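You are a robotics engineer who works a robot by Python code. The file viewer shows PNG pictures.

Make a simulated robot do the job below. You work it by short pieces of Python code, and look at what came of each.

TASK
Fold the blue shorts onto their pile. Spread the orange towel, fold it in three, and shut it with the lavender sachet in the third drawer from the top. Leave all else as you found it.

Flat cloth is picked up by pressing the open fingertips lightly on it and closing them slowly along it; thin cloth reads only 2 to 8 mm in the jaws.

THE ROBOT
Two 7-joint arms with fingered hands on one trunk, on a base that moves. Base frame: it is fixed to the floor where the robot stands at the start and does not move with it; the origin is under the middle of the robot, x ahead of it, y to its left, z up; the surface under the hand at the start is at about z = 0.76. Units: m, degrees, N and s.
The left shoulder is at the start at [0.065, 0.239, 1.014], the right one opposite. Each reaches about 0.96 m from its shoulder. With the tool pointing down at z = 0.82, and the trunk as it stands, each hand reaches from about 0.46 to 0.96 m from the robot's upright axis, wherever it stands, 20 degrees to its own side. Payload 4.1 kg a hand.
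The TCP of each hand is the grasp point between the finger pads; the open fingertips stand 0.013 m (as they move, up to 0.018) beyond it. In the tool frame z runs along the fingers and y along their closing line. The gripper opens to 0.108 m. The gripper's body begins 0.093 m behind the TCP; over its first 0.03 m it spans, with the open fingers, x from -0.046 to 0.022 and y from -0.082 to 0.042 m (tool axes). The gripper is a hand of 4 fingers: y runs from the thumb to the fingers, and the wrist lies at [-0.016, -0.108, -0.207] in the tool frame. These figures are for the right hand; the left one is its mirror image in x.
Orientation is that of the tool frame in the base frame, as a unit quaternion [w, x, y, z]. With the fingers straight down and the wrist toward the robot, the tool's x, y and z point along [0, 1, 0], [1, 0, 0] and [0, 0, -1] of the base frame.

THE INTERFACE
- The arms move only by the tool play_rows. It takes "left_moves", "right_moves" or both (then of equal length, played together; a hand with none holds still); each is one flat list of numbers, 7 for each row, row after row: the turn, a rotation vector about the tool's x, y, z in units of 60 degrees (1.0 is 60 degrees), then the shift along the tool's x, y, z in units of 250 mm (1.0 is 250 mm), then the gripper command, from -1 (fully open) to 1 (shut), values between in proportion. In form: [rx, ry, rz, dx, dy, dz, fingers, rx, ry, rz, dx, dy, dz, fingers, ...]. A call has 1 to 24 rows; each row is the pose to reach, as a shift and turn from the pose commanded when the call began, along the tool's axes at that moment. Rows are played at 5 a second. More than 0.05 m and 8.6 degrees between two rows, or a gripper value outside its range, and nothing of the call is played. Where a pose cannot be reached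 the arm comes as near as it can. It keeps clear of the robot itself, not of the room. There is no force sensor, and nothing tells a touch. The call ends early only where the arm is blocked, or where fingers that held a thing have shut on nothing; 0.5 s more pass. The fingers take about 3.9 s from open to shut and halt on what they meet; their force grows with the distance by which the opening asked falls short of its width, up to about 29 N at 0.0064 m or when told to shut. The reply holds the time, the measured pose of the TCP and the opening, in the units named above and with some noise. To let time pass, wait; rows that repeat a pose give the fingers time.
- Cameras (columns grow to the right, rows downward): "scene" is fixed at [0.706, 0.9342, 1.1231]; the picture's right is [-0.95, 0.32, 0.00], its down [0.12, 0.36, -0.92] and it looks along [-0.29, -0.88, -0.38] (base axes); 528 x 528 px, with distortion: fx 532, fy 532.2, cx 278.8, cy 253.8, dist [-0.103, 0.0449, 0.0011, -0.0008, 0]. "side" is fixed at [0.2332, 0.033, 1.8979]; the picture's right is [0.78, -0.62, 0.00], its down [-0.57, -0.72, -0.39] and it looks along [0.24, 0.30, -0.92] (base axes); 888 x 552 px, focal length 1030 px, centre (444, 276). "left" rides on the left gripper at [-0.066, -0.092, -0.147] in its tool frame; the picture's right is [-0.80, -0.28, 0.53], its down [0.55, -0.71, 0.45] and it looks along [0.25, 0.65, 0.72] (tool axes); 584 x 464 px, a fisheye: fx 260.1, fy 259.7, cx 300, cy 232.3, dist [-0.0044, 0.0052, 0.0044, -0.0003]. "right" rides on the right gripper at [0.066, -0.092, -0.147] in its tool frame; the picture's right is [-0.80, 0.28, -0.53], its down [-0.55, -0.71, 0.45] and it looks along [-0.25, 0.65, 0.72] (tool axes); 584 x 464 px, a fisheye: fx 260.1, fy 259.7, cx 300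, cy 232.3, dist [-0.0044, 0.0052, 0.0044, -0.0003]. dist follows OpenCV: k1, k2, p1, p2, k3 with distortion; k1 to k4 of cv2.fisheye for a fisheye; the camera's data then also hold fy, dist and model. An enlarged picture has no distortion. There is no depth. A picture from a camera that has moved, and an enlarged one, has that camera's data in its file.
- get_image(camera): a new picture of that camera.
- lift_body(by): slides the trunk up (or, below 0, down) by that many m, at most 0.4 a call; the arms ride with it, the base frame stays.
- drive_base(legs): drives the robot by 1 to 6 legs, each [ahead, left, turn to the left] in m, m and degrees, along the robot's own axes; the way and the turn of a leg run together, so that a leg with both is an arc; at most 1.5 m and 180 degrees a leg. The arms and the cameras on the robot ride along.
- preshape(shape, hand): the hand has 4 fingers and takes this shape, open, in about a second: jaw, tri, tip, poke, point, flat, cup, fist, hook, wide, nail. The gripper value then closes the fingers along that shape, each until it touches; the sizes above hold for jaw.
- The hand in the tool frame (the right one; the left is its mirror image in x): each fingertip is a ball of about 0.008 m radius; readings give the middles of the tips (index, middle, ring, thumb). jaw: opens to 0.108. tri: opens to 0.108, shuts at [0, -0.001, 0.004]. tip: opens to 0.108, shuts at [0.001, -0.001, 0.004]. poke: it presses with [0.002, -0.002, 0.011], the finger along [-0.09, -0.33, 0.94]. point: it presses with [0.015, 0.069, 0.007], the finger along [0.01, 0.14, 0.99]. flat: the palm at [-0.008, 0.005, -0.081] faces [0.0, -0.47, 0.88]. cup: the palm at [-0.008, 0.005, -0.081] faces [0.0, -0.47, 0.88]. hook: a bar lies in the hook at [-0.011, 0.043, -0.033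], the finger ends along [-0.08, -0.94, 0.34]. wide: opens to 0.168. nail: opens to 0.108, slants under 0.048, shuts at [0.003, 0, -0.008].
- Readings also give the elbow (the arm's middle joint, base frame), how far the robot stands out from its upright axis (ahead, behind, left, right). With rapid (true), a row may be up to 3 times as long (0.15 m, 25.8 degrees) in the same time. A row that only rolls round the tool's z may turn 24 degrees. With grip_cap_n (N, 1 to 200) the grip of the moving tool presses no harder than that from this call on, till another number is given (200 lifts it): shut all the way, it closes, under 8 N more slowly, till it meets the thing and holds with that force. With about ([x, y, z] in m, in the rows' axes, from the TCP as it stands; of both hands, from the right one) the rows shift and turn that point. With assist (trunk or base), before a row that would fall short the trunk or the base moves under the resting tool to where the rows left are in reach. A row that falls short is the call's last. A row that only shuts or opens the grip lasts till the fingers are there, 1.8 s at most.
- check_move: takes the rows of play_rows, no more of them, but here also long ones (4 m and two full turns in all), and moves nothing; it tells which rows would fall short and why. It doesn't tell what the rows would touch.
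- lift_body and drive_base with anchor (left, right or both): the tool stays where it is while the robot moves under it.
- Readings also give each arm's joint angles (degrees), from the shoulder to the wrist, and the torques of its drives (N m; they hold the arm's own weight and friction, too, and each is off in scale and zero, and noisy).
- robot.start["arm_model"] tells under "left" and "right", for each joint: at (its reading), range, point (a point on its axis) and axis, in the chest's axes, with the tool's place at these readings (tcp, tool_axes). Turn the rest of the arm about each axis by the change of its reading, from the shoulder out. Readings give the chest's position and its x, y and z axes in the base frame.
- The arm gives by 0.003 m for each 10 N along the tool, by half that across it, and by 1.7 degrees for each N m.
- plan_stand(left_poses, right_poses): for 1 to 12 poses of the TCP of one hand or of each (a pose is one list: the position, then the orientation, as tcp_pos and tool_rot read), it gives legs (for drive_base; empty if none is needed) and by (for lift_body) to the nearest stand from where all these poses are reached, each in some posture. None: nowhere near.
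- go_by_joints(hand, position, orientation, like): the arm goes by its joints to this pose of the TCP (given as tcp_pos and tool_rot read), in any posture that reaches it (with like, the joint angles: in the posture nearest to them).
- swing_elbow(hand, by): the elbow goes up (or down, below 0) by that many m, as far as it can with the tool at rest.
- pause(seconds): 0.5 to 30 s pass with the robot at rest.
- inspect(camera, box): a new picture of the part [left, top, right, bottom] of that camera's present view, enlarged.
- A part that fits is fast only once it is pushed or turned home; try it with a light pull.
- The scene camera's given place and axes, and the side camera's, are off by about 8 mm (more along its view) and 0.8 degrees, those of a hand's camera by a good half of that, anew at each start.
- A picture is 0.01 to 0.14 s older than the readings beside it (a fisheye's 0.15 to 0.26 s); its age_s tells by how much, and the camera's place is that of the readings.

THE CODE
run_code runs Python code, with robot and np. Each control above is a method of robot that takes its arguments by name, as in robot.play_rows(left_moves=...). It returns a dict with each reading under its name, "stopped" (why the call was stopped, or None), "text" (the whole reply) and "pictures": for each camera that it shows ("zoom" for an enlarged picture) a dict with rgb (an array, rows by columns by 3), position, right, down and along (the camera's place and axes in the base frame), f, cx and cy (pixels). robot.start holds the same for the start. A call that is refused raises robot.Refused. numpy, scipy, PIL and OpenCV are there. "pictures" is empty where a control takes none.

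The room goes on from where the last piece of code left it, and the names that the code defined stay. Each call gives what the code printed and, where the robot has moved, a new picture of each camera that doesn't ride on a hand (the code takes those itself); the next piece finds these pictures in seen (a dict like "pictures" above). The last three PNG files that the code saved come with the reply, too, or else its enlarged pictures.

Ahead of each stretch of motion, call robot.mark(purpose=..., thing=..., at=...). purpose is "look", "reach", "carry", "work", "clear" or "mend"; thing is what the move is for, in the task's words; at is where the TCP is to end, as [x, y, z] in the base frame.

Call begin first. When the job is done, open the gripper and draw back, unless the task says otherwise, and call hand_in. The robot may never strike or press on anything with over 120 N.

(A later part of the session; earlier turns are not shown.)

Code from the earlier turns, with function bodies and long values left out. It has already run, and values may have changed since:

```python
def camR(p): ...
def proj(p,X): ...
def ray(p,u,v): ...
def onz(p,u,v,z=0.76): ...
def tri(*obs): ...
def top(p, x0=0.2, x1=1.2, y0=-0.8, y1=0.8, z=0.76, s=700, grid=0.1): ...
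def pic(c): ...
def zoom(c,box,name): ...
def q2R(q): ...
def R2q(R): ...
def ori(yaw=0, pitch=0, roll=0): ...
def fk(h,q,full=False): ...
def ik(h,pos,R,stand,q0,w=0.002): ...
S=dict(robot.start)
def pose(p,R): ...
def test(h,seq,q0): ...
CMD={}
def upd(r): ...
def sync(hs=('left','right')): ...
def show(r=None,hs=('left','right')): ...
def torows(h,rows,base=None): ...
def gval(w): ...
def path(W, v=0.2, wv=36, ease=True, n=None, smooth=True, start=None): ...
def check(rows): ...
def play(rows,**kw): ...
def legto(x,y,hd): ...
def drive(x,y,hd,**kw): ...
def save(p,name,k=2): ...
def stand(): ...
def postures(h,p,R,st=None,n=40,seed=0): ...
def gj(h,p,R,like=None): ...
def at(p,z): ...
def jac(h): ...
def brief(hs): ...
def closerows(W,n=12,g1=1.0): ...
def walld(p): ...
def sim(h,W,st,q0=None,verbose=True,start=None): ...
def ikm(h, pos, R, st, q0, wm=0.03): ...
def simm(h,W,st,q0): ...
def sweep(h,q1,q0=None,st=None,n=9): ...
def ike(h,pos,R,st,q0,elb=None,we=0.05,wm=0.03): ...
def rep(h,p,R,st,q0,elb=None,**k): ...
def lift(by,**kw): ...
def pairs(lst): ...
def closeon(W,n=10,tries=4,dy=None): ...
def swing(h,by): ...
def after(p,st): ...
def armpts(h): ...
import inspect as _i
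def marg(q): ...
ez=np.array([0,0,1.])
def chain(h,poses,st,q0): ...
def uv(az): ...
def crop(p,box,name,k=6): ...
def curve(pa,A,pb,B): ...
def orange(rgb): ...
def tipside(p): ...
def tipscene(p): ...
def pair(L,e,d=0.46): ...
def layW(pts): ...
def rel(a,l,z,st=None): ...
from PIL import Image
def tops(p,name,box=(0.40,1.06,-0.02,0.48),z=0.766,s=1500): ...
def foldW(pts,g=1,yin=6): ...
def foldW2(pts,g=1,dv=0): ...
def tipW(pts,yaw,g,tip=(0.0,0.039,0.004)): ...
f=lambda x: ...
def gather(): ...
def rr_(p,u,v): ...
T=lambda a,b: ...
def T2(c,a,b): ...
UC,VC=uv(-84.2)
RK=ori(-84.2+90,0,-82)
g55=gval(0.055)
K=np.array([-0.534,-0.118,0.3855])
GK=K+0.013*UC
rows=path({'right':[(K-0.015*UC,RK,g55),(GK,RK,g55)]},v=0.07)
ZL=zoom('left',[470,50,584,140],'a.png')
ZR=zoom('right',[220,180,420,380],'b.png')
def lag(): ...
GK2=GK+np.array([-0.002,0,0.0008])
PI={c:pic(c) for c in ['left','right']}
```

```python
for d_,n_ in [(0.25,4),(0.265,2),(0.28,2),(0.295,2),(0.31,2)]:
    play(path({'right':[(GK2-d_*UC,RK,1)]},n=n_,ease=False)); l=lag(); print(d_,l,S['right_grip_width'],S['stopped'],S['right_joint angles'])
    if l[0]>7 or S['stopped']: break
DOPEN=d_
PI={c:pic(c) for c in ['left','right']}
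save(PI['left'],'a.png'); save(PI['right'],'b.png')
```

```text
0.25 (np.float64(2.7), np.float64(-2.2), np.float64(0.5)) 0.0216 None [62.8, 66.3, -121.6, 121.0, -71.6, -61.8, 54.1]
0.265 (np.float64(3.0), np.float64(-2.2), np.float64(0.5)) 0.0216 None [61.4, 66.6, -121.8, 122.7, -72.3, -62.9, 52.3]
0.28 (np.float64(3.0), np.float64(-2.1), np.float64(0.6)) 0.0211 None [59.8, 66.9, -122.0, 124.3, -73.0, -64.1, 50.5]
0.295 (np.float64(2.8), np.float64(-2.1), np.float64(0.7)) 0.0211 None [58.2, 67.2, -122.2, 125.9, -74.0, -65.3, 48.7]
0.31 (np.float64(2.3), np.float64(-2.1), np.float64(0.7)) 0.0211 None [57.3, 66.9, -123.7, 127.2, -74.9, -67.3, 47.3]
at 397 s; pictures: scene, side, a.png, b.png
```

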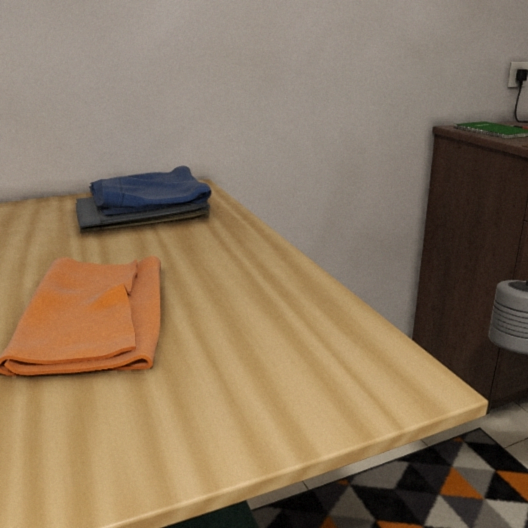

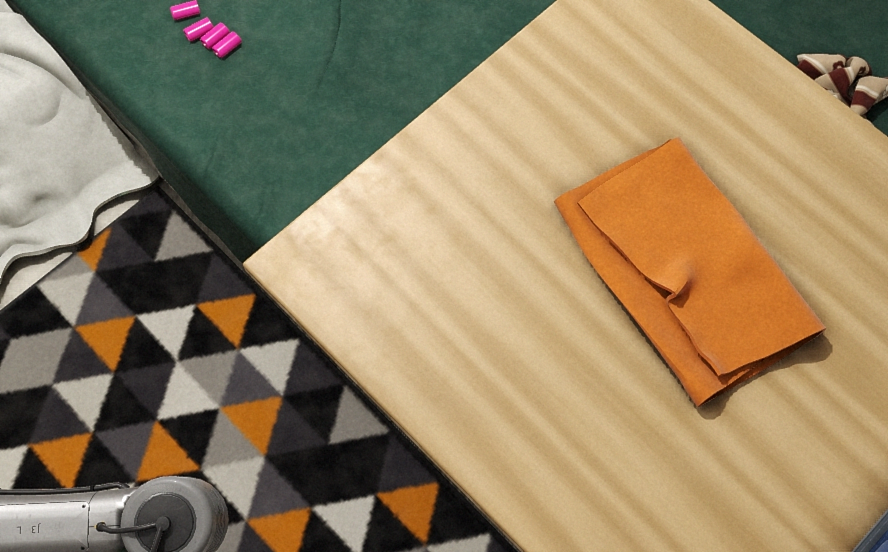

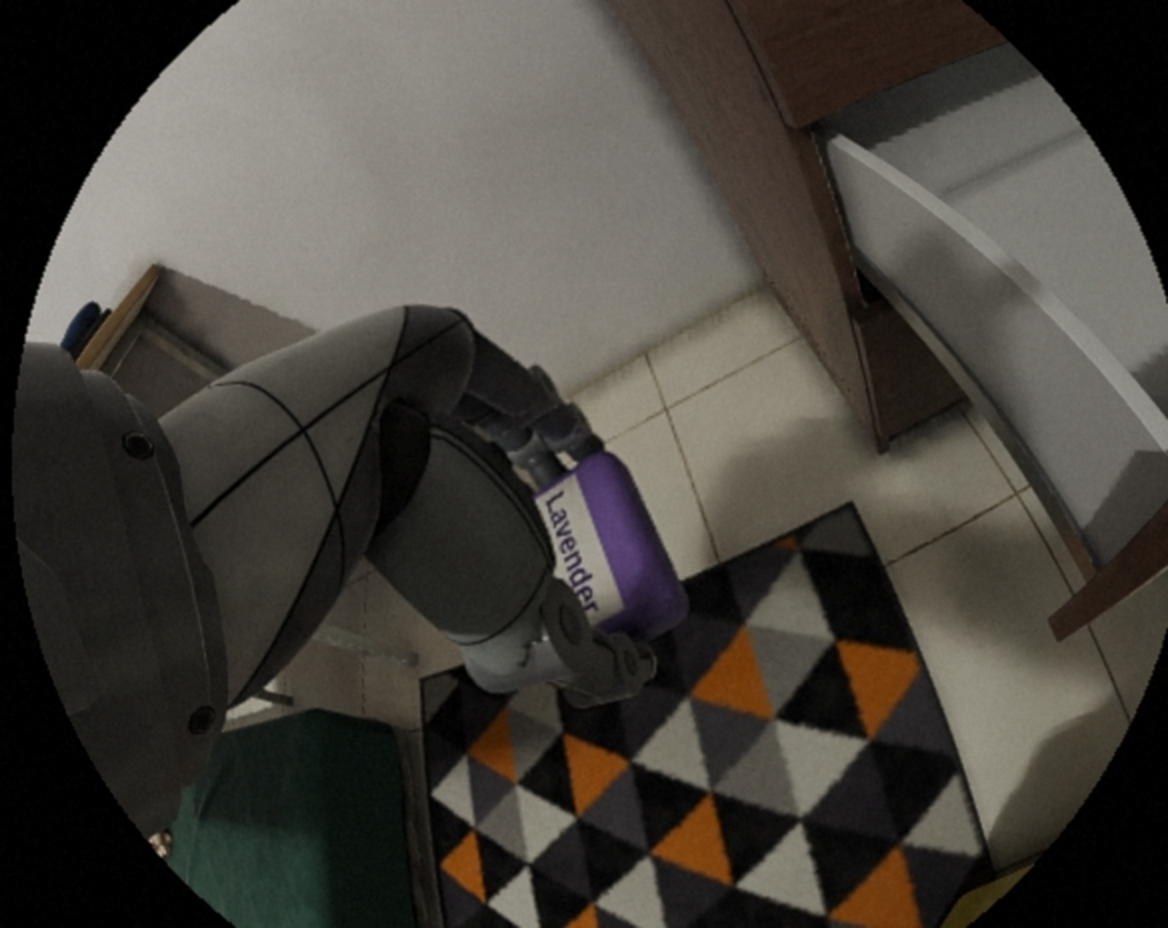

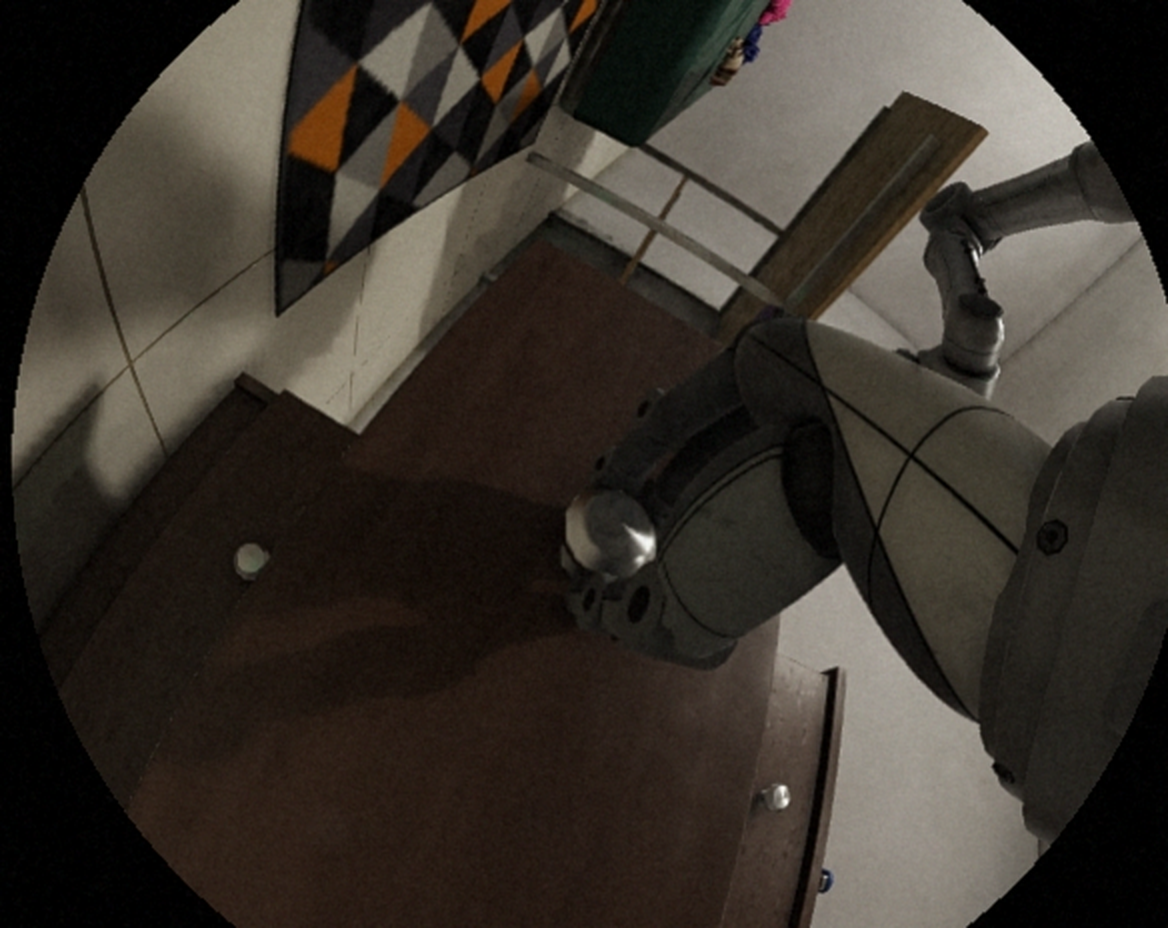

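```python
O=np.array([-0.345,-0.1244,0])-0.287*UC
DP=lambda s,d,z: O-s*VC+d*UC+z*ez
pr=np.array(CMD['right'][0])
r1=path({'right':[(pr+0.001*UC,RK,g55)]},n=5); r2=path({'right':[(pr-0.05*UC+0.005*ez,RK,g55)]},n=5,start={'right':r1['right'][-1]})
RS=ori(-84.2-6,-10,0)
rl=path({'left':[(np.array([-0.28,0.085,0.545]),ori(-80,-3,0),1),(DP(0.13,0.14,0.545),RS,1)]},v=0.17)
n=len(rl['left']); rr=r1['right']+r2['right']; print(n)
while len(rl['left'])<len(rr): rl['left'].append(rl['left'][-1])
rows={'left':rl['left'],'right':rr+[rr[-1]]*(len(rl['left'])-len(rr))}
c=check(rows)
if 'short' not in c['text']:
    robot.mark(purpose='carry',thing='lavender sachet',at=list(DP(0.13,0.14,0.33)))
    PJ0=pic('left')
    play(rows); show()
    PJ={c:pic(c) for c in ['left','right']}
    save(PJ['left'],'a.png'); save(PJ['right'],'b.png')
```

```text
12
12 rows: every row is in reach
left fingertips at the last pose, as now bent (base frame): [[-0.498, -0.04, 0.529], [-0.48, -0.034, 0.532], [-0.463, -0.036, 0.536], [-0.485, 0.051, 0.548]]
right fingertips at the last pose, as now bent (base frame): [[-0.552, 0.226, 0.38], [-0.558, 0.226, 0.4], [-0.555, 0.225, 0.418], [-0.585, 0.224, 0.39]]
t 400.6 stopped None base [-0.4285, 0.6497, -83.9] chest [-0.445, 0.6471, 0.6947]
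  left [-0.49    0.0097  0.5436] cmd [-0.4892  0.0087  0.545 ] dang 0.2 w 0.0771 q [90.8, 23.9, -71.9, 96.9, 65.7, -87.1, 85.0] elb [-0.14, 0.205, 0.732]
    tips [[-0.0082, 0.0519, 0.0062], [0.0092, 0.0454, 0.0036], [0.0269, 0.0459, 0.0002], [0.0032, -0.0413, 0.0027]] tq [20.63, 12.83, 9.92, 1.0, -1.93, 0.2, 0.35]
  right [-0.5705  0.2265  0.3911] cmd [-0.5711  0.2272  0.3913] dang 0.29 w 0.0545 q [49.5, 67.8, -122.4, 132.4, -78.5, -69.1, 40.0] elb [-0.957, 0.316, 0.607]
    tips [[0.0087, 0.0351, 0.0054], [-0.0092, 0.0347, 0.0041], [-0.0275, 0.0357, 0.001], [-0.002, -0.0369, 0.0031]] tq [8.85, 8.35, 4.39, 8.15, -0.87, -0.6, 0.31]
at 401 s; pictures: scene, side, a.png, b.png
```

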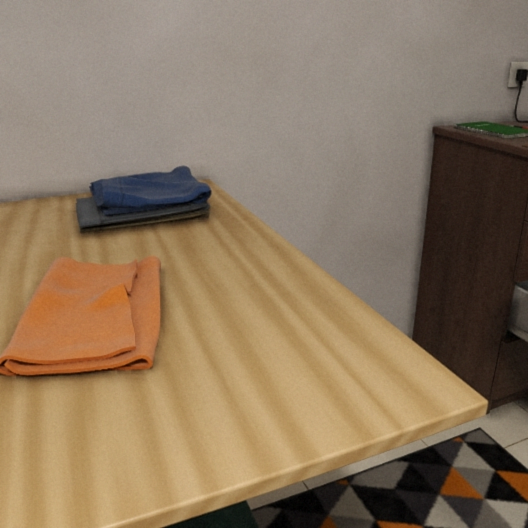

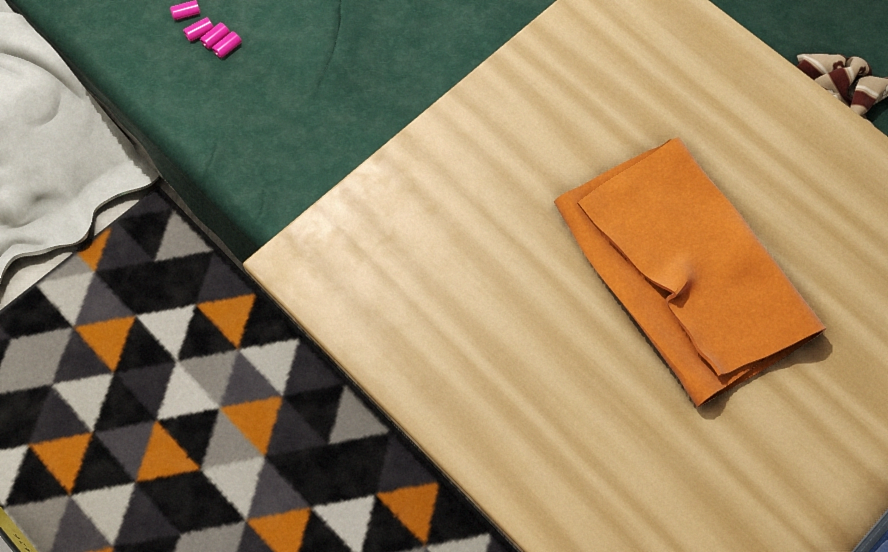

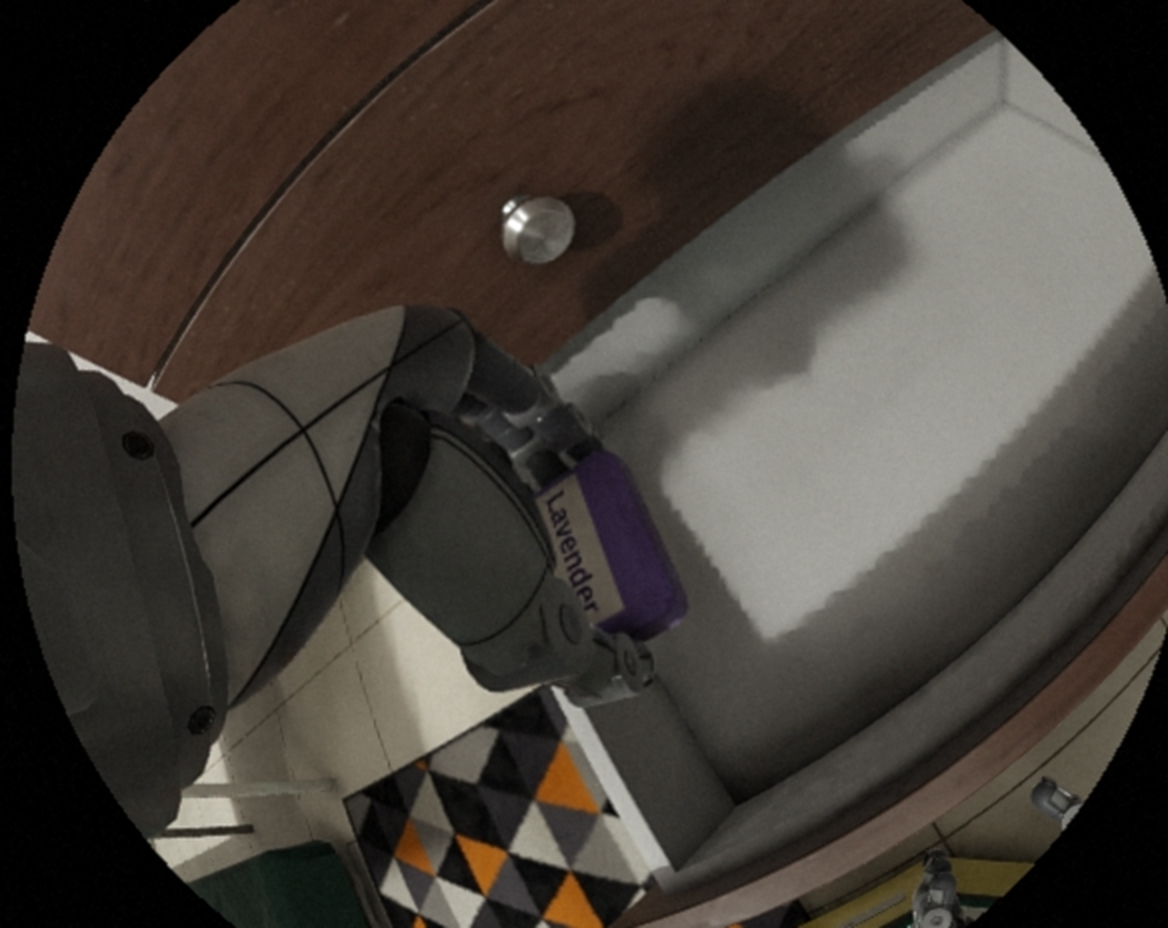

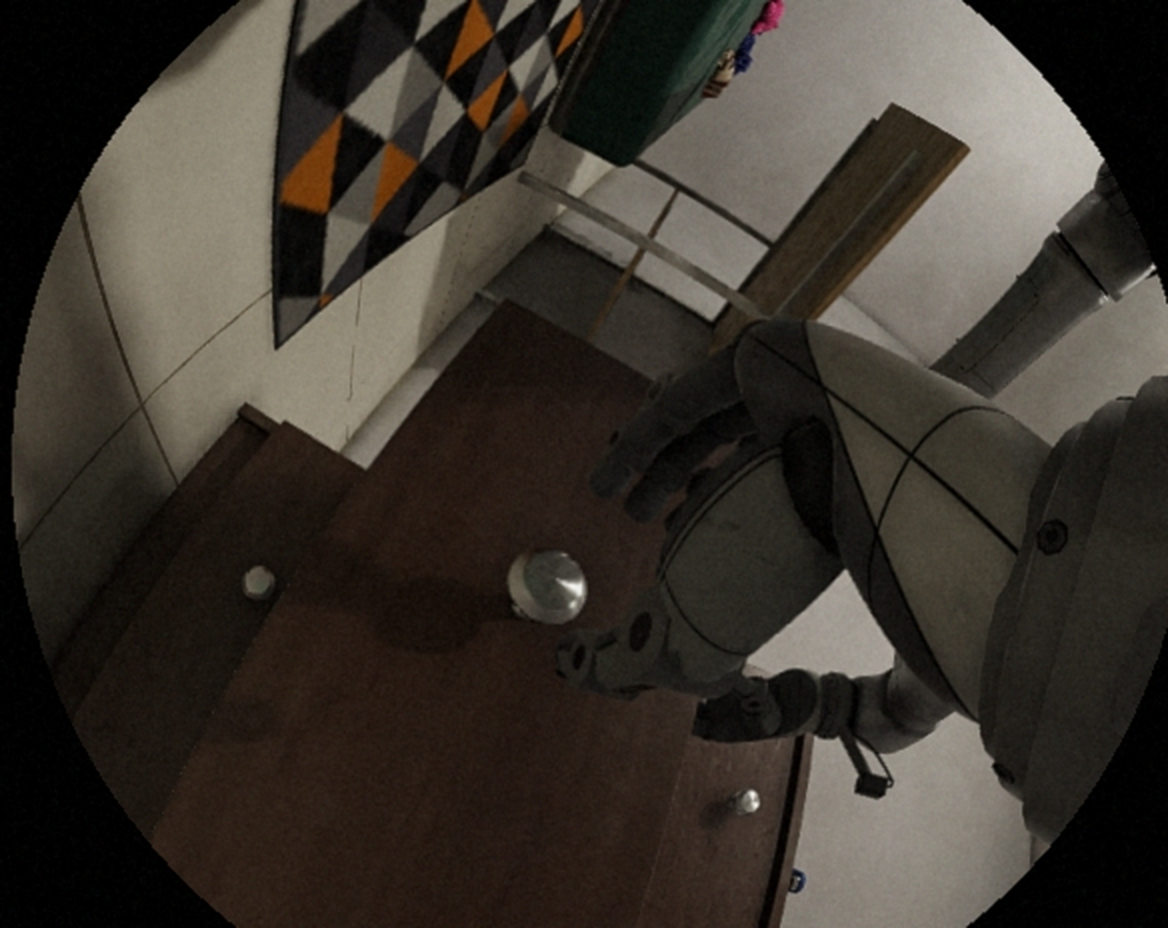

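```python
Lp=PJ['left']
SD=lambda p:(round(-(p-O)@VC,3),round((p-O)@UC,3),round(p[2],3))
def curve2(pa,A,pb,B):
    B=np.array(B,float)/2; Bs=np.concatenate([np.linspace(B[i],B[i+1],25) for i in range(len(B)-1)])
    for a in A:
        best=min((tri((pa,a[0]/2,a[1]/2),(pb,b[0],b[1])) for b in Bs),key=lambda r:r[1][0]); print(a,SD(best[0]),round(best[1][0],4))
print('side wall top inner'); curve2(Lp,[(580,707),(620,775),(660,842)],PJ0,[(842,135),(930,190),(1020,262),(1100,342),(1166,420)])
print('back floor line'); curve2(Lp,[(605,417),(660,375),(720,326)],PJ0,[(945,195),(1010,164),(1085,130)])
for z in [0.45,0.46]:
    t_=onz(Lp,676/2,868/2,z); print('top corner',SD(t_))
    o=np.array(Lp['position']); d=rr_(Lp,737/2,803/2); k_=((t_-o)[:2]@d[:2])/(d[:2]@d[:2]); print(' floor corner',SD(o+k_*d))
for z in [0.31,0.32,0.33]: print(z,'front corner',SD(onz(Lp,737/2,803/2,z)),'back line',SD(onz(Lp,605/2,417/2,z)),SD(onz(PJ0,945/2,195/2,z)),'far back corner',SD(onz(Lp,1003/2,100/2,z)))
print('front panel top',[SD(onz(Lp,u/2,v/2,0.483)) for u,v in [(800,875),(1000,738),(815,897),(1020,752)]])
```

```text
side wall top inner
(580, 707) (np.float64(0.045), np.float64(0.12), np.float64(0.45)) 0.0003
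(620, 775) (np.float64(0.046), np.float64(0.075), np.float64(0.449)) 0.0
(660, 842) (np.float64(0.047), np.float64(0.031), np.float64(0.448)) 0.0001
back floor line
(605, 417) (np.float64(0.133), np.float64(0.329), np.float64(0.348)) 0.0056
(660, 375) (np.float64(0.191), np.float64(0.356), np.float64(0.316)) 0.0001
(720, 326) (np.float64(0.264), np.float64(0.354), np.float64(0.317)) 0.0003
top corner (np.float64(0.048), np.float64(0.015), np.float64(0.45))
 floor corner (np.float64(0.048), np.float64(0.015), np.float64(0.32))
top corner (np.float64(0.053), np.float64(0.017), np.float64(0.46))
 floor corner (np.float64(0.053), np.float64(0.017), np.float64(0.335))
0.31 front corner (np.float64(0.044), np.float64(0.014), np.float64(0.31)) back line (np.float64(0.125), np.float64(0.364), np.float64(0.31)) (np.float64(0.163), np.float64(0.364), np.float64(0.31)) far back corner (np.float64(0.741), np.float64(0.358), np.float64(0.31))
0.32 front corner (np.float64(0.048), np.float64(0.015), np.float64(0.32)) back line (np.float64(0.127), np.float64(0.357), np.float64(0.32)) (np.float64(0.155), np.float64(0.352), np.float64(0.32)) far back corner (np.float64(0.727), np.float64(0.351), np.float64(0.32))
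0.33 front corner (np.float64(0.051), np.float64(0.016), np.float64(0.33)) back line (np.float64(0.128), np.float64(0.349), np.float64(0.33)) (np.float64(0.147), np.float64(0.341), np.float64(0.33)) far back corner (np.float64(0.713), np.float64(0.343), np.float64(0.33))
front panel top [(np.float64(0.114), np.float64(-0.007), np.float64(0.483)), (np.float64(0.212), np.float64(-0.003), np.float64(0.483)), (np.float64(0.114), np.float64(-0.02), np.float64(0.483)), (np.float64(0.215), np.float64(-0.014), np.float64(0.483))]
at 401 s; pictures: none, as the robot has not moved
```

```python
RS=ori(-84.2-4,-6,0)
rows=path({'left':[(DP(0.128,0.15,0.42),RS,1),(DP(0.128,0.15,0.343),RS,1)]},v=0.13); c=check(rows)
if 'short' not in c['text']:
    play(rows); brief(['left']); print(S['left_elbow'])
    ZL=zoom('left',[220,150,440,400],'a.png')
```

```text
10 rows: every row is in reach
left fingertips at the last pose, as now bent (base frame): [[-0.493, -0.052, 0.331], [-0.476, -0.045, 0.333], [-0.458, -0.045, 0.337], [-0.484, 0.041, 0.343]]
l cmd [-0.4862 -0.001   0.343 ] d [-0.3  0.9 -1.2] ang [-0.   0.  -0.3] w 0.0771 tipz [6.2, 3.6, 0.2, 2.7] tipy [51.9, 44.9, 45.9, -41.3] tq [21.01, 8.9, 9.82, 1.93, -2.05, -0.06, 0.43]
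[-0.149, 0.216, 0.611]
at 403 s; pictures: scene, side, a.png
```

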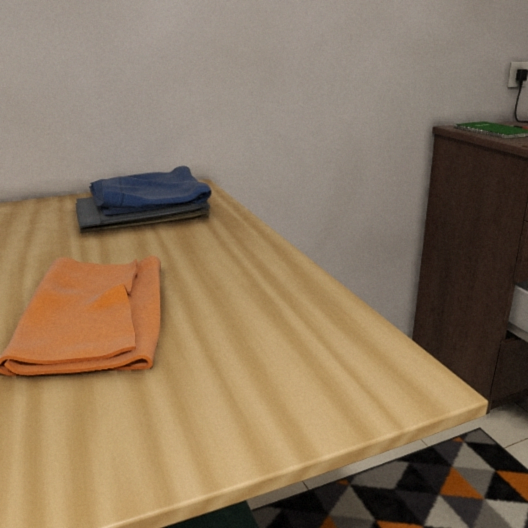

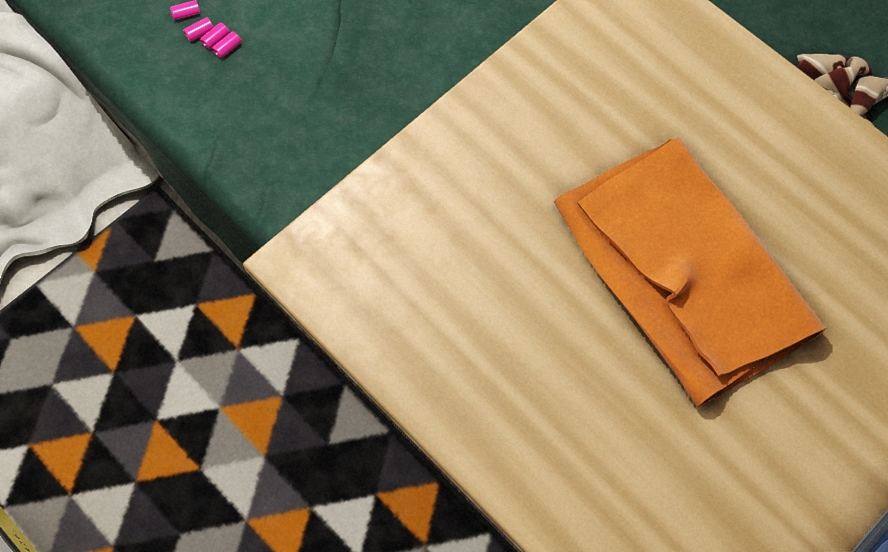

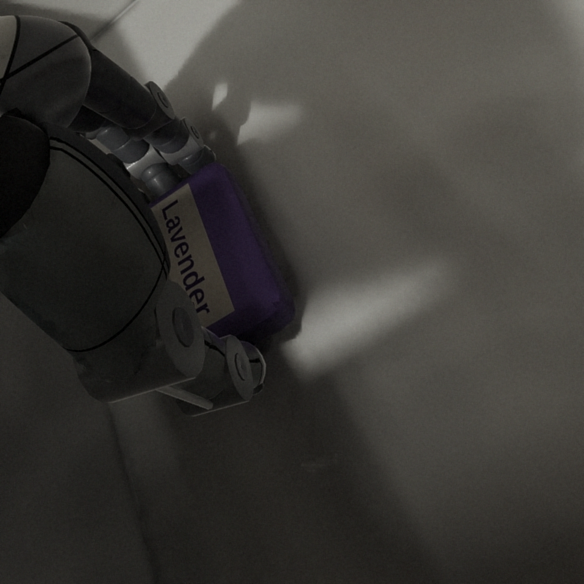

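```python
d0=S['left_tcp_pos'][2]-CMD['left'][0][2]
for z in [0.3385,0.335,0.3315,0.328]:
    play({'left':[(DP(0.128,0.15,z),RS,1)]}); dz=S['left_tcp_pos'][2]-z; brief(['left'])
    if dz-d0>0.0011: break
zs=S['left_tcp_pos'][2]; print(zs)
ZL=zoom('left',[220,150,440,400],'a.png')
```

```text
l cmd [-0.4862 -0.001   0.3385] d [-0.1  0.4 -1.5] ang [-0.   0.  -0.3] w 0.0771 tipz [6.2, 3.7, 0.2, 2.7] tipy [51.9, 46.0, 45.9, -41.3] tq [20.37, 8.63, 9.11, 1.99, -1.91, 0.12, 0.27]
l cmd [-0.4862 -0.001   0.335 ] d [-0.4  0.7  0.1] ang [-0.2  0.  -0.3] w 0.0771 tipz [6.2, 4.1, 0.2, 2.7] tipy [51.9, 45.1, 45.9, -41.3] tq [19.26, 7.47, 8.73, 1.63, -1.52, 0.15, 0.3]
0.3351
at 405 s; pictures: scene, side, a.png
```

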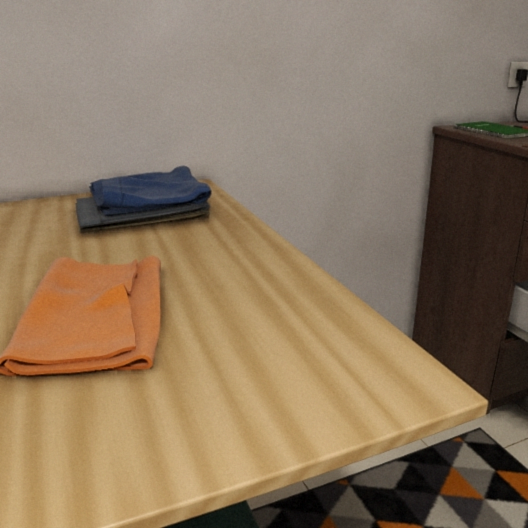

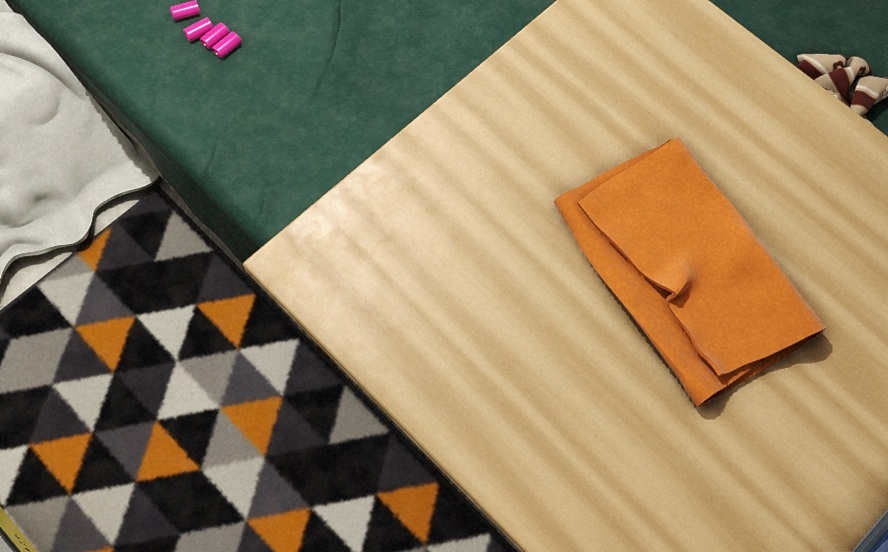

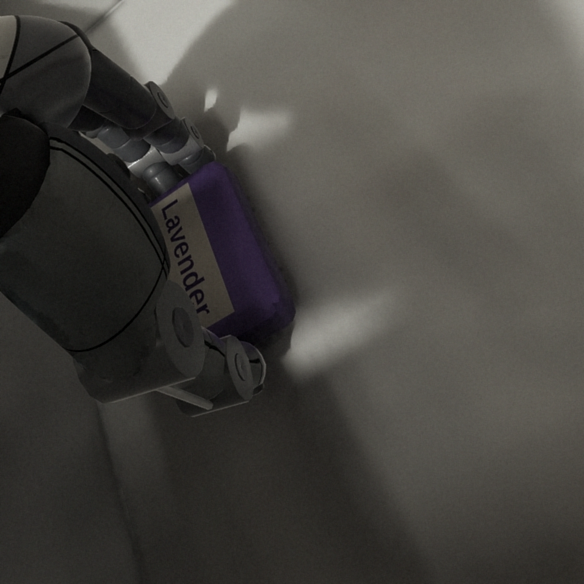

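```python
hd=stand()[2]; g76=gval(0.076); g100=gval(0.10)
r0=path({'left':[(DP(0.128,0.15,0.338),RS,g100)]},n=5)['left']
r1=path({'left':[(DP(0.128,0.15,0.44),RS,g100),(DP(0.11,0.14,0.54),ori(hd-5,-3,0),g76),(rel(0.60,0.11,0.555),ori(hd-6,8,0),g76)]},start={'left':r0[-1]},v=0.16)['left']
rR=path({'right':[(np.array([-0.578,0.228,0.47]),ori(5,0,-78),g55),(np.array([-0.585,0.17,0.545]),ori(-5,0,-60),g76),(np.array([-0.55,0.08,0.56]),ori(-45,5,-25),g76),(rel(0.60,-0.11,0.555),ori(hd+6,8,0),g76)]},wv=38)['right']
L=r0+r1; print(len(L),len(rR))
n=max(len(L),len(rR)+4)
rows={'left':L+[L[-1]]*(n-len(L)),'right':[(np.array(CMD['right'][0]),CMD['right'][1],g55)]*(n-len(rR))+rR}
print([round(np.linalg.norm(a[0]-b[0]),2) for a,b in zip(rows['left'],rows['right'])])
c=check(rows)
if 'short' not in c['text']:
    robot.mark(purpose='clear',thing='lavender sachet',at=list(rows['left'][-1][0]))
    play(rows,grip_cap_n=200); show()
    PJ={c:pic(c) for c in ['left','right']}
    save(PJ['left'],'a.png'); save(PJ['right'],'b.png')
```

```text
21 19
[np.float64(0.25), np.float64(0.25), np.float64(0.25), np.float64(0.25), np.float64(0.25), np.float64(0.26), np.float64(0.27), np.float64(0.26), np.float64(0.24), np.float64(0.21), np.float64(0.19), np.float64(0.17), np.float64(0.16), np.float64(0.15), np.float64(0.15), np.float64(0.16), np.float64(0.18), np.float64(0.2), np.float64(0.22), np.float64(0.24), np.float64(0.24), np.float64(0.23), np.float64(0.22)]
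23 rows: right hand would fall short: row 7, 8, 9, 10, 11, 12, 13, 14, 15, 16, 17, 18, 19, 20, 21, 22, 23 (row 7: joint 3, 4 at its end (1 is at the shoulder); short by 0.009 m and 1.0 degrees; the last pose is in reach with the trunk moved by -0.1 m; with assist the robot looks for a place from which the rows are in reach)
left fingertips at the last pose, as now bent (base frame): [[-0.263, 0.013, 0.555], [-0.246, 0.02, 0.556], [-0.228, 0.02, 0.56], [-0.251, 0.106, 0.545]]
right fingertips at the last pose, as now bent (base frame): [[-0.456, 0.009, 0.555], [-0.474, 0.005, 0.556], [-0.492, 0.002, 0.559], [-0.483, 0.075, 0.546]]
at 405 s; pictures: scene, side
```

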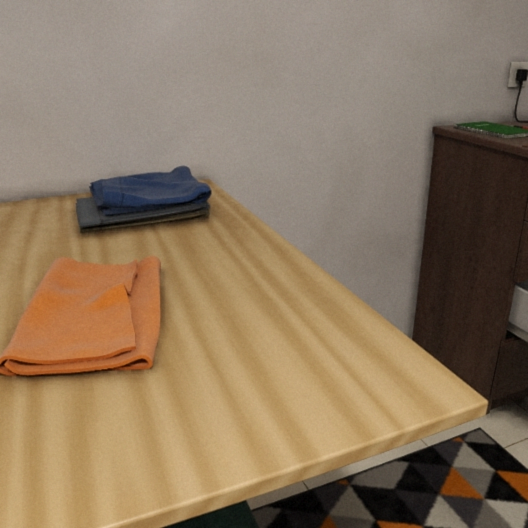

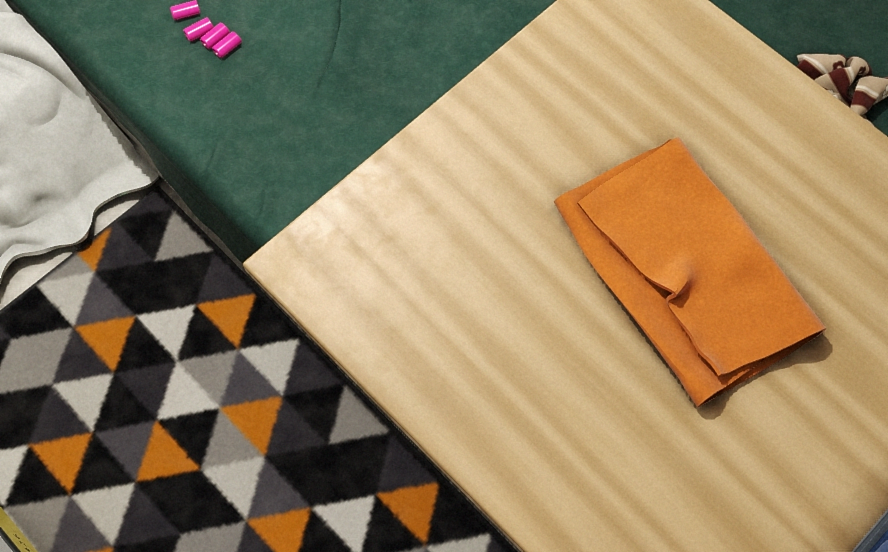

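```python
robot.mark(purpose='clear',thing='lavender sachet',at=list(DP(0.128,0.15,0.74)))
play({'left':r0},grip_cap_n=200); brief(['left'])
ZL=zoom('left',[220,150,440,400],'c.png')
if S['left_grip_width']>0.088:
    lift(0.4); show()
    PJ={c:pic(c) for c in ['left','right']}
    save(PJ['left'],'a.png')
    W={'left':[(rel(0.64,0.02,0.82),ori(hd-5,0,0),g76),(rel(0.60,0.11,0.93),ori(hd-6,8,0),g76)],
       'right':[(rel(0.56,-0.20,0.84),ori(hd+50,5,-45),g76),(rel(0.60,-0.11,0.93),ori(hd+6,8,0),g76)]}
    rows=path(W,wv=40); print([round(np.linalg.norm(a[0]-b[0]),2) for a,b in zip(rows['left'],rows['right'])]); c=check(rows)
```

```text
l cmd [-0.4862 -0.001   0.338 ] d [-0.1  0.4 -1.4] ang [-0.   0.  -0.3] w 0.0984 tipz [4.2, 4.5, 1.1, 2.1] tipy [62.1, 57.0, 58.0, -57.1] tq [20.93, 7.74, 9.38, 1.49, -1.84, 0.17, 0.31]
t 412.1 stopped None base [-0.4285, 0.6496, -83.8] chest [-0.4522, 0.6449, 1.0937]
  left [-0.4865 -0.0013  0.7365] cmd [-0.4865 -0.0013  0.7365] dang 0.0 w 0.0967 q [75.6, 18.6, -87.1, 91.1, 43.5, -73.8, 93.2] elb [-0.143, 0.217, 1.011]
    tips [[-0.0076, 0.0575, 0.0043], [0.0095, 0.057, 0.0045], [0.0271, 0.058, 0.0011], [0.0069, -0.0571, 0.0021]] tq [21.09, 9.07, 10.44, 1.38, -1.69, -0.08, 0.33]
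  right [-0.5712  0.2269  0.7904] cmd [-0.5712  0.2269  0.7904] dang 0.0 w 0.0545 q [48.9, 66.7, -121.8, 132.8, -77.7, -69.4, 38.4] elb [-0.954, 0.314, 0.999]
    tips [[0.0087, 0.0351, 0.0054], [-0.0092, 0.0347, 0.0041], [-0.0275, 0.0357, 0.001], [-0.002, -0.0369, 0.0031]] tq [8.97, 9.1, 4.23, 8.11, -0.9, -0.57, 0.16]
[np.float64(0.24), np.float64(0.23), np.float64(0.22), np.float64(0.21), np.float64(0.21), np.float64(0.22), np.float64(0.23), np.float64(0.24), np.float64(0.25), np.float64(0.25), np.float64(0.25), np.float64(0.25), np.float64(0.24), np.float64(0.23), np.float64(0.22), np.float64(0.22)]
16 rows: every row is in reach
left fingertips at the last pose, as now bent (base frame): [[-0.262, 0.009, 0.935], [-0.244, 0.01, 0.935], [-0.227, 0.009, 0.938], [-0.248, 0.123, 0.921]]
right fingertips at the last pose, as now bent (base frame): [[-0.456, 0.009, 0.93], [-0.474, 0.005, 0.931], [-0.492, 0.001, 0.934], [-0.483, 0.075, 0.922]]
at 412 s; pictures: scene, side, c.png, a.png
```

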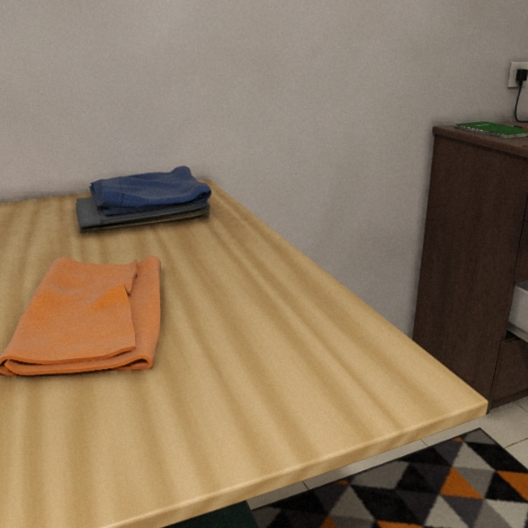

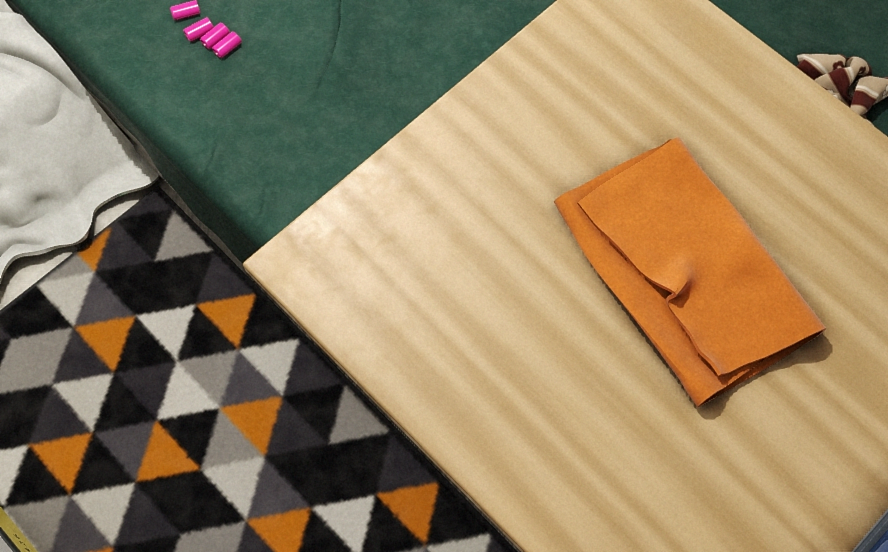

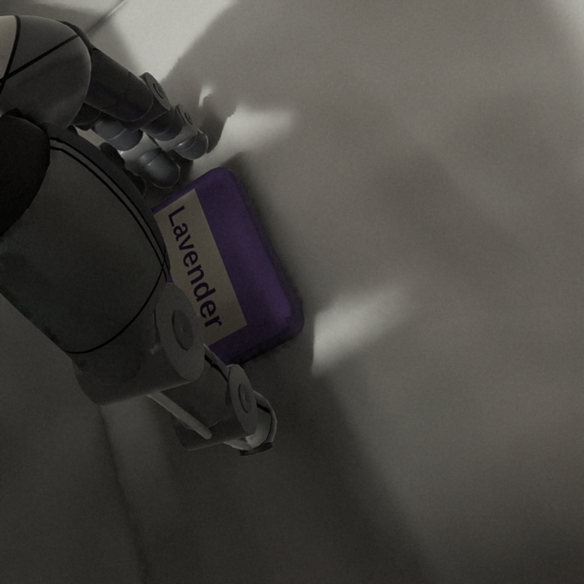

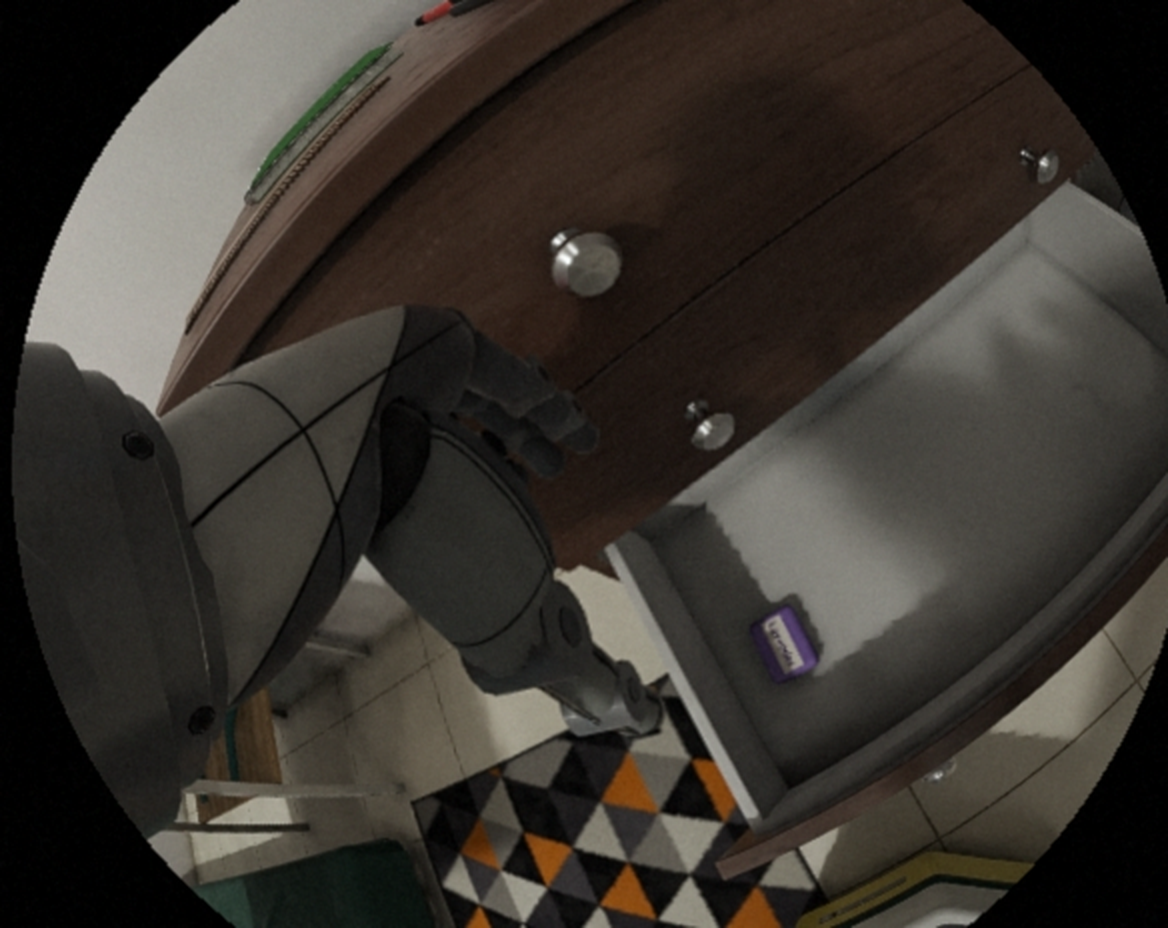

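```python
robot.mark(purpose='reach',thing='folded orange towel',at=[0.70,0.35,0.93])
play(rows); show()
import dis,io
b=io.StringIO(); dis.dis(drive,file=b)
print(' '.join(l.split()[-1] for l in b.getvalue().splitlines() if l.strip() and l.strip().endswith(')')))
```

```text
t 416.3 stopped None base [-0.4285, 0.6497, -83.8] chest [-0.4502, 0.6446, 1.0953]
  left [-0.2553  0.0659  0.9312] cmd [-0.2543  0.065   0.93  ] dang 0.38 w 0.0755 q [76.7, 62.5, -78.1, 135.0, 39.3, -77.9, 91.8] elb [0.097, 0.331, 1.125]
    tips [[-0.0078, 0.0459, 0.0036], [0.0096, 0.046, 0.0044], [0.0269, 0.0467, -0.0007], [0.0051, -0.0457, 0.0032]] tq [17.68, 10.5, 9.24, 1.01, -2.04, 0.17, 0.3]
  right [-0.4724  0.0411  0.931 ] cmd [-0.4731  0.0412  0.93  ] dang 0.08 w 0.0778 q [79.9, 56.0, -79.0, 133.0, 40.8, -82.8, 93.5] elb [-0.84, 0.198, 1.127]
    tips [[0.0087, 0.046, 0.0049], [-0.0094, 0.0449, 0.0043], [-0.0277, 0.0465, 0.0009], [-0.0048, -0.0454, 0.0031]] tq [17.43, 5.47, 9.8, 1.0, -1.71, 0.04, 0.15]
(robot) (drive_base) (()) ('legs') NULL) y) (hd) (kw) (r) NULL) (r) NULL) (r) ('stopped') L1) NULL) ('STOPPED') (r) ('stopped') (r)
at 416 s; pictures: scene, side
```

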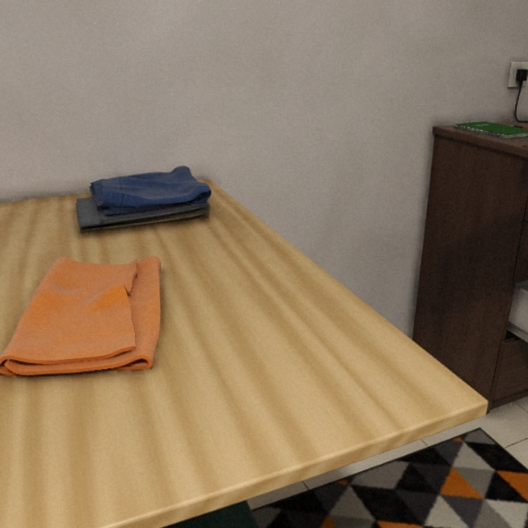

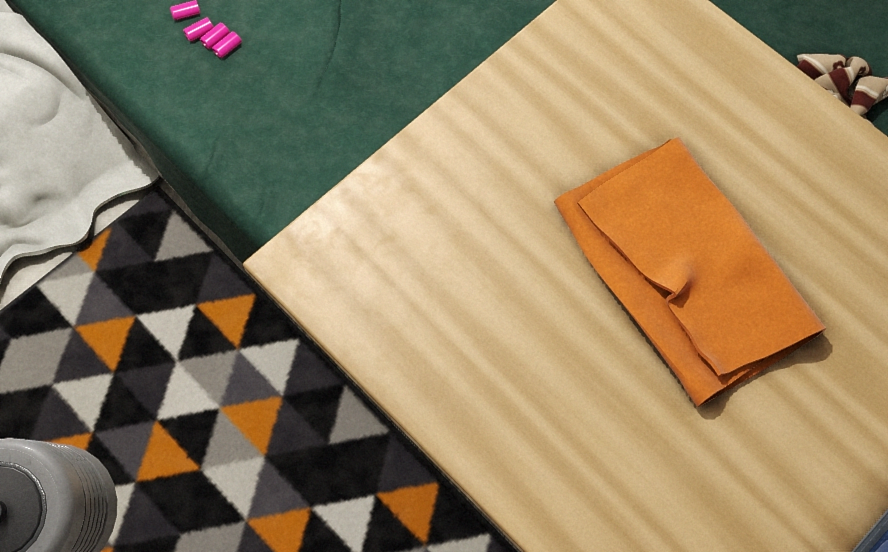

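```python
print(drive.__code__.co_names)
f_=globals()[[n for n in drive.__code__.co_names if 'leg' in n.lower()][0]]
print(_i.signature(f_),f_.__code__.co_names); print(stand()); print(f_(0.098,0.327,-8))
st=stand(); d=np.array([0.098-st[0],0.327-st[1]]); a=np.radians(st[2]); print(d@[np.cos(a),np.sin(a)],d@[-np.sin(a),np.cos(a)])
```

```text
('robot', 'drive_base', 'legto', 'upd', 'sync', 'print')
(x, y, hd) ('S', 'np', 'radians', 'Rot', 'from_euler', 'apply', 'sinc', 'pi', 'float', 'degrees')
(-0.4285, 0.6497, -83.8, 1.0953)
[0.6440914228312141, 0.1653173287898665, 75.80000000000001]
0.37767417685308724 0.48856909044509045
at 416 s; pictures: none, as the robot has not moved
```

```python
def legs_via(wps):
    x,y,h=stand()[:3]; out=[]
    for X,Y,H in wps:
        th=np.radians(((H-h)+180)%360-180); a=np.radians(h)+th/2
        d=np.array([X-x,Y-y]); k=np.sinc(th/2/np.pi)
        out.append([float(d@[np.cos(a),np.sin(a)]/k),float(d@[-np.sin(a),np.cos(a)]/k),float(np.degrees(th))]); x,y,h=X,Y,H
    return out
print(legs_via([(0.098,0.327,-8)]))
def drive_via(wps):
    r=robot.drive_base(legs=legs_via(wps)); upd(r); sync()
    if r['stopped']: print('STOPPED',r['stopped'])
assert np.allclose(legs_via([(0.098,0.327,-8)])[0],legto(0.098,0.327,-8),atol=1e-3)
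drive_via([(-0.14,0.60,-50),(0.095,0.327,-8)]); show()
PK={c:pic(c) for c in ['left','right','side']}
save(PK['left'],'a.png'); save(PK['right'],'b.png')
```

```text
[[0.6440914228312141, 0.1653173287898665, 75.80000000000001]]
t 420.7 stopped None base [0.0895, 0.324, -8.7] chest [0.0948, 0.3242, 1.098]
  left [0.7011 0.3483 0.9319] cmd [0.7011 0.3483 0.9319] dang 0.0 w 0.0755 q [77.9, 59.9, -78.6, 134.4, 39.8, -80.2, 92.5] elb [0.546, 0.739, 1.125]
    tips [[-0.0078, 0.0459, 0.0036], [0.0096, 0.046, 0.0044], [0.0269, 0.0467, -0.0007], [0.0051, -0.0457, 0.0032]] tq [17.2, 9.24, 9.14, 0.45, -1.99, 0.13, 0.24]
  right [0.6693 0.1321 0.9316] cmd [0.6693 0.1321 0.9316] dang 0.0 w 0.0778 q [78.3, 58.4, -78.7, 133.8, 39.8, -80.8, 93.0] elb [0.411, -0.199, 1.124]
    tips [[0.0087, 0.046, 0.0049], [-0.0087, 0.0458, 0.0034], [-0.0277, 0.0465, 0.0009], [-0.0048, -0.0454, 0.0031]] tq [17.18, 5.22, 9.13, 0.99, -1.78, 0.26, 0.18]
at 421 s; pictures: scene, side, a.png, b.png
```

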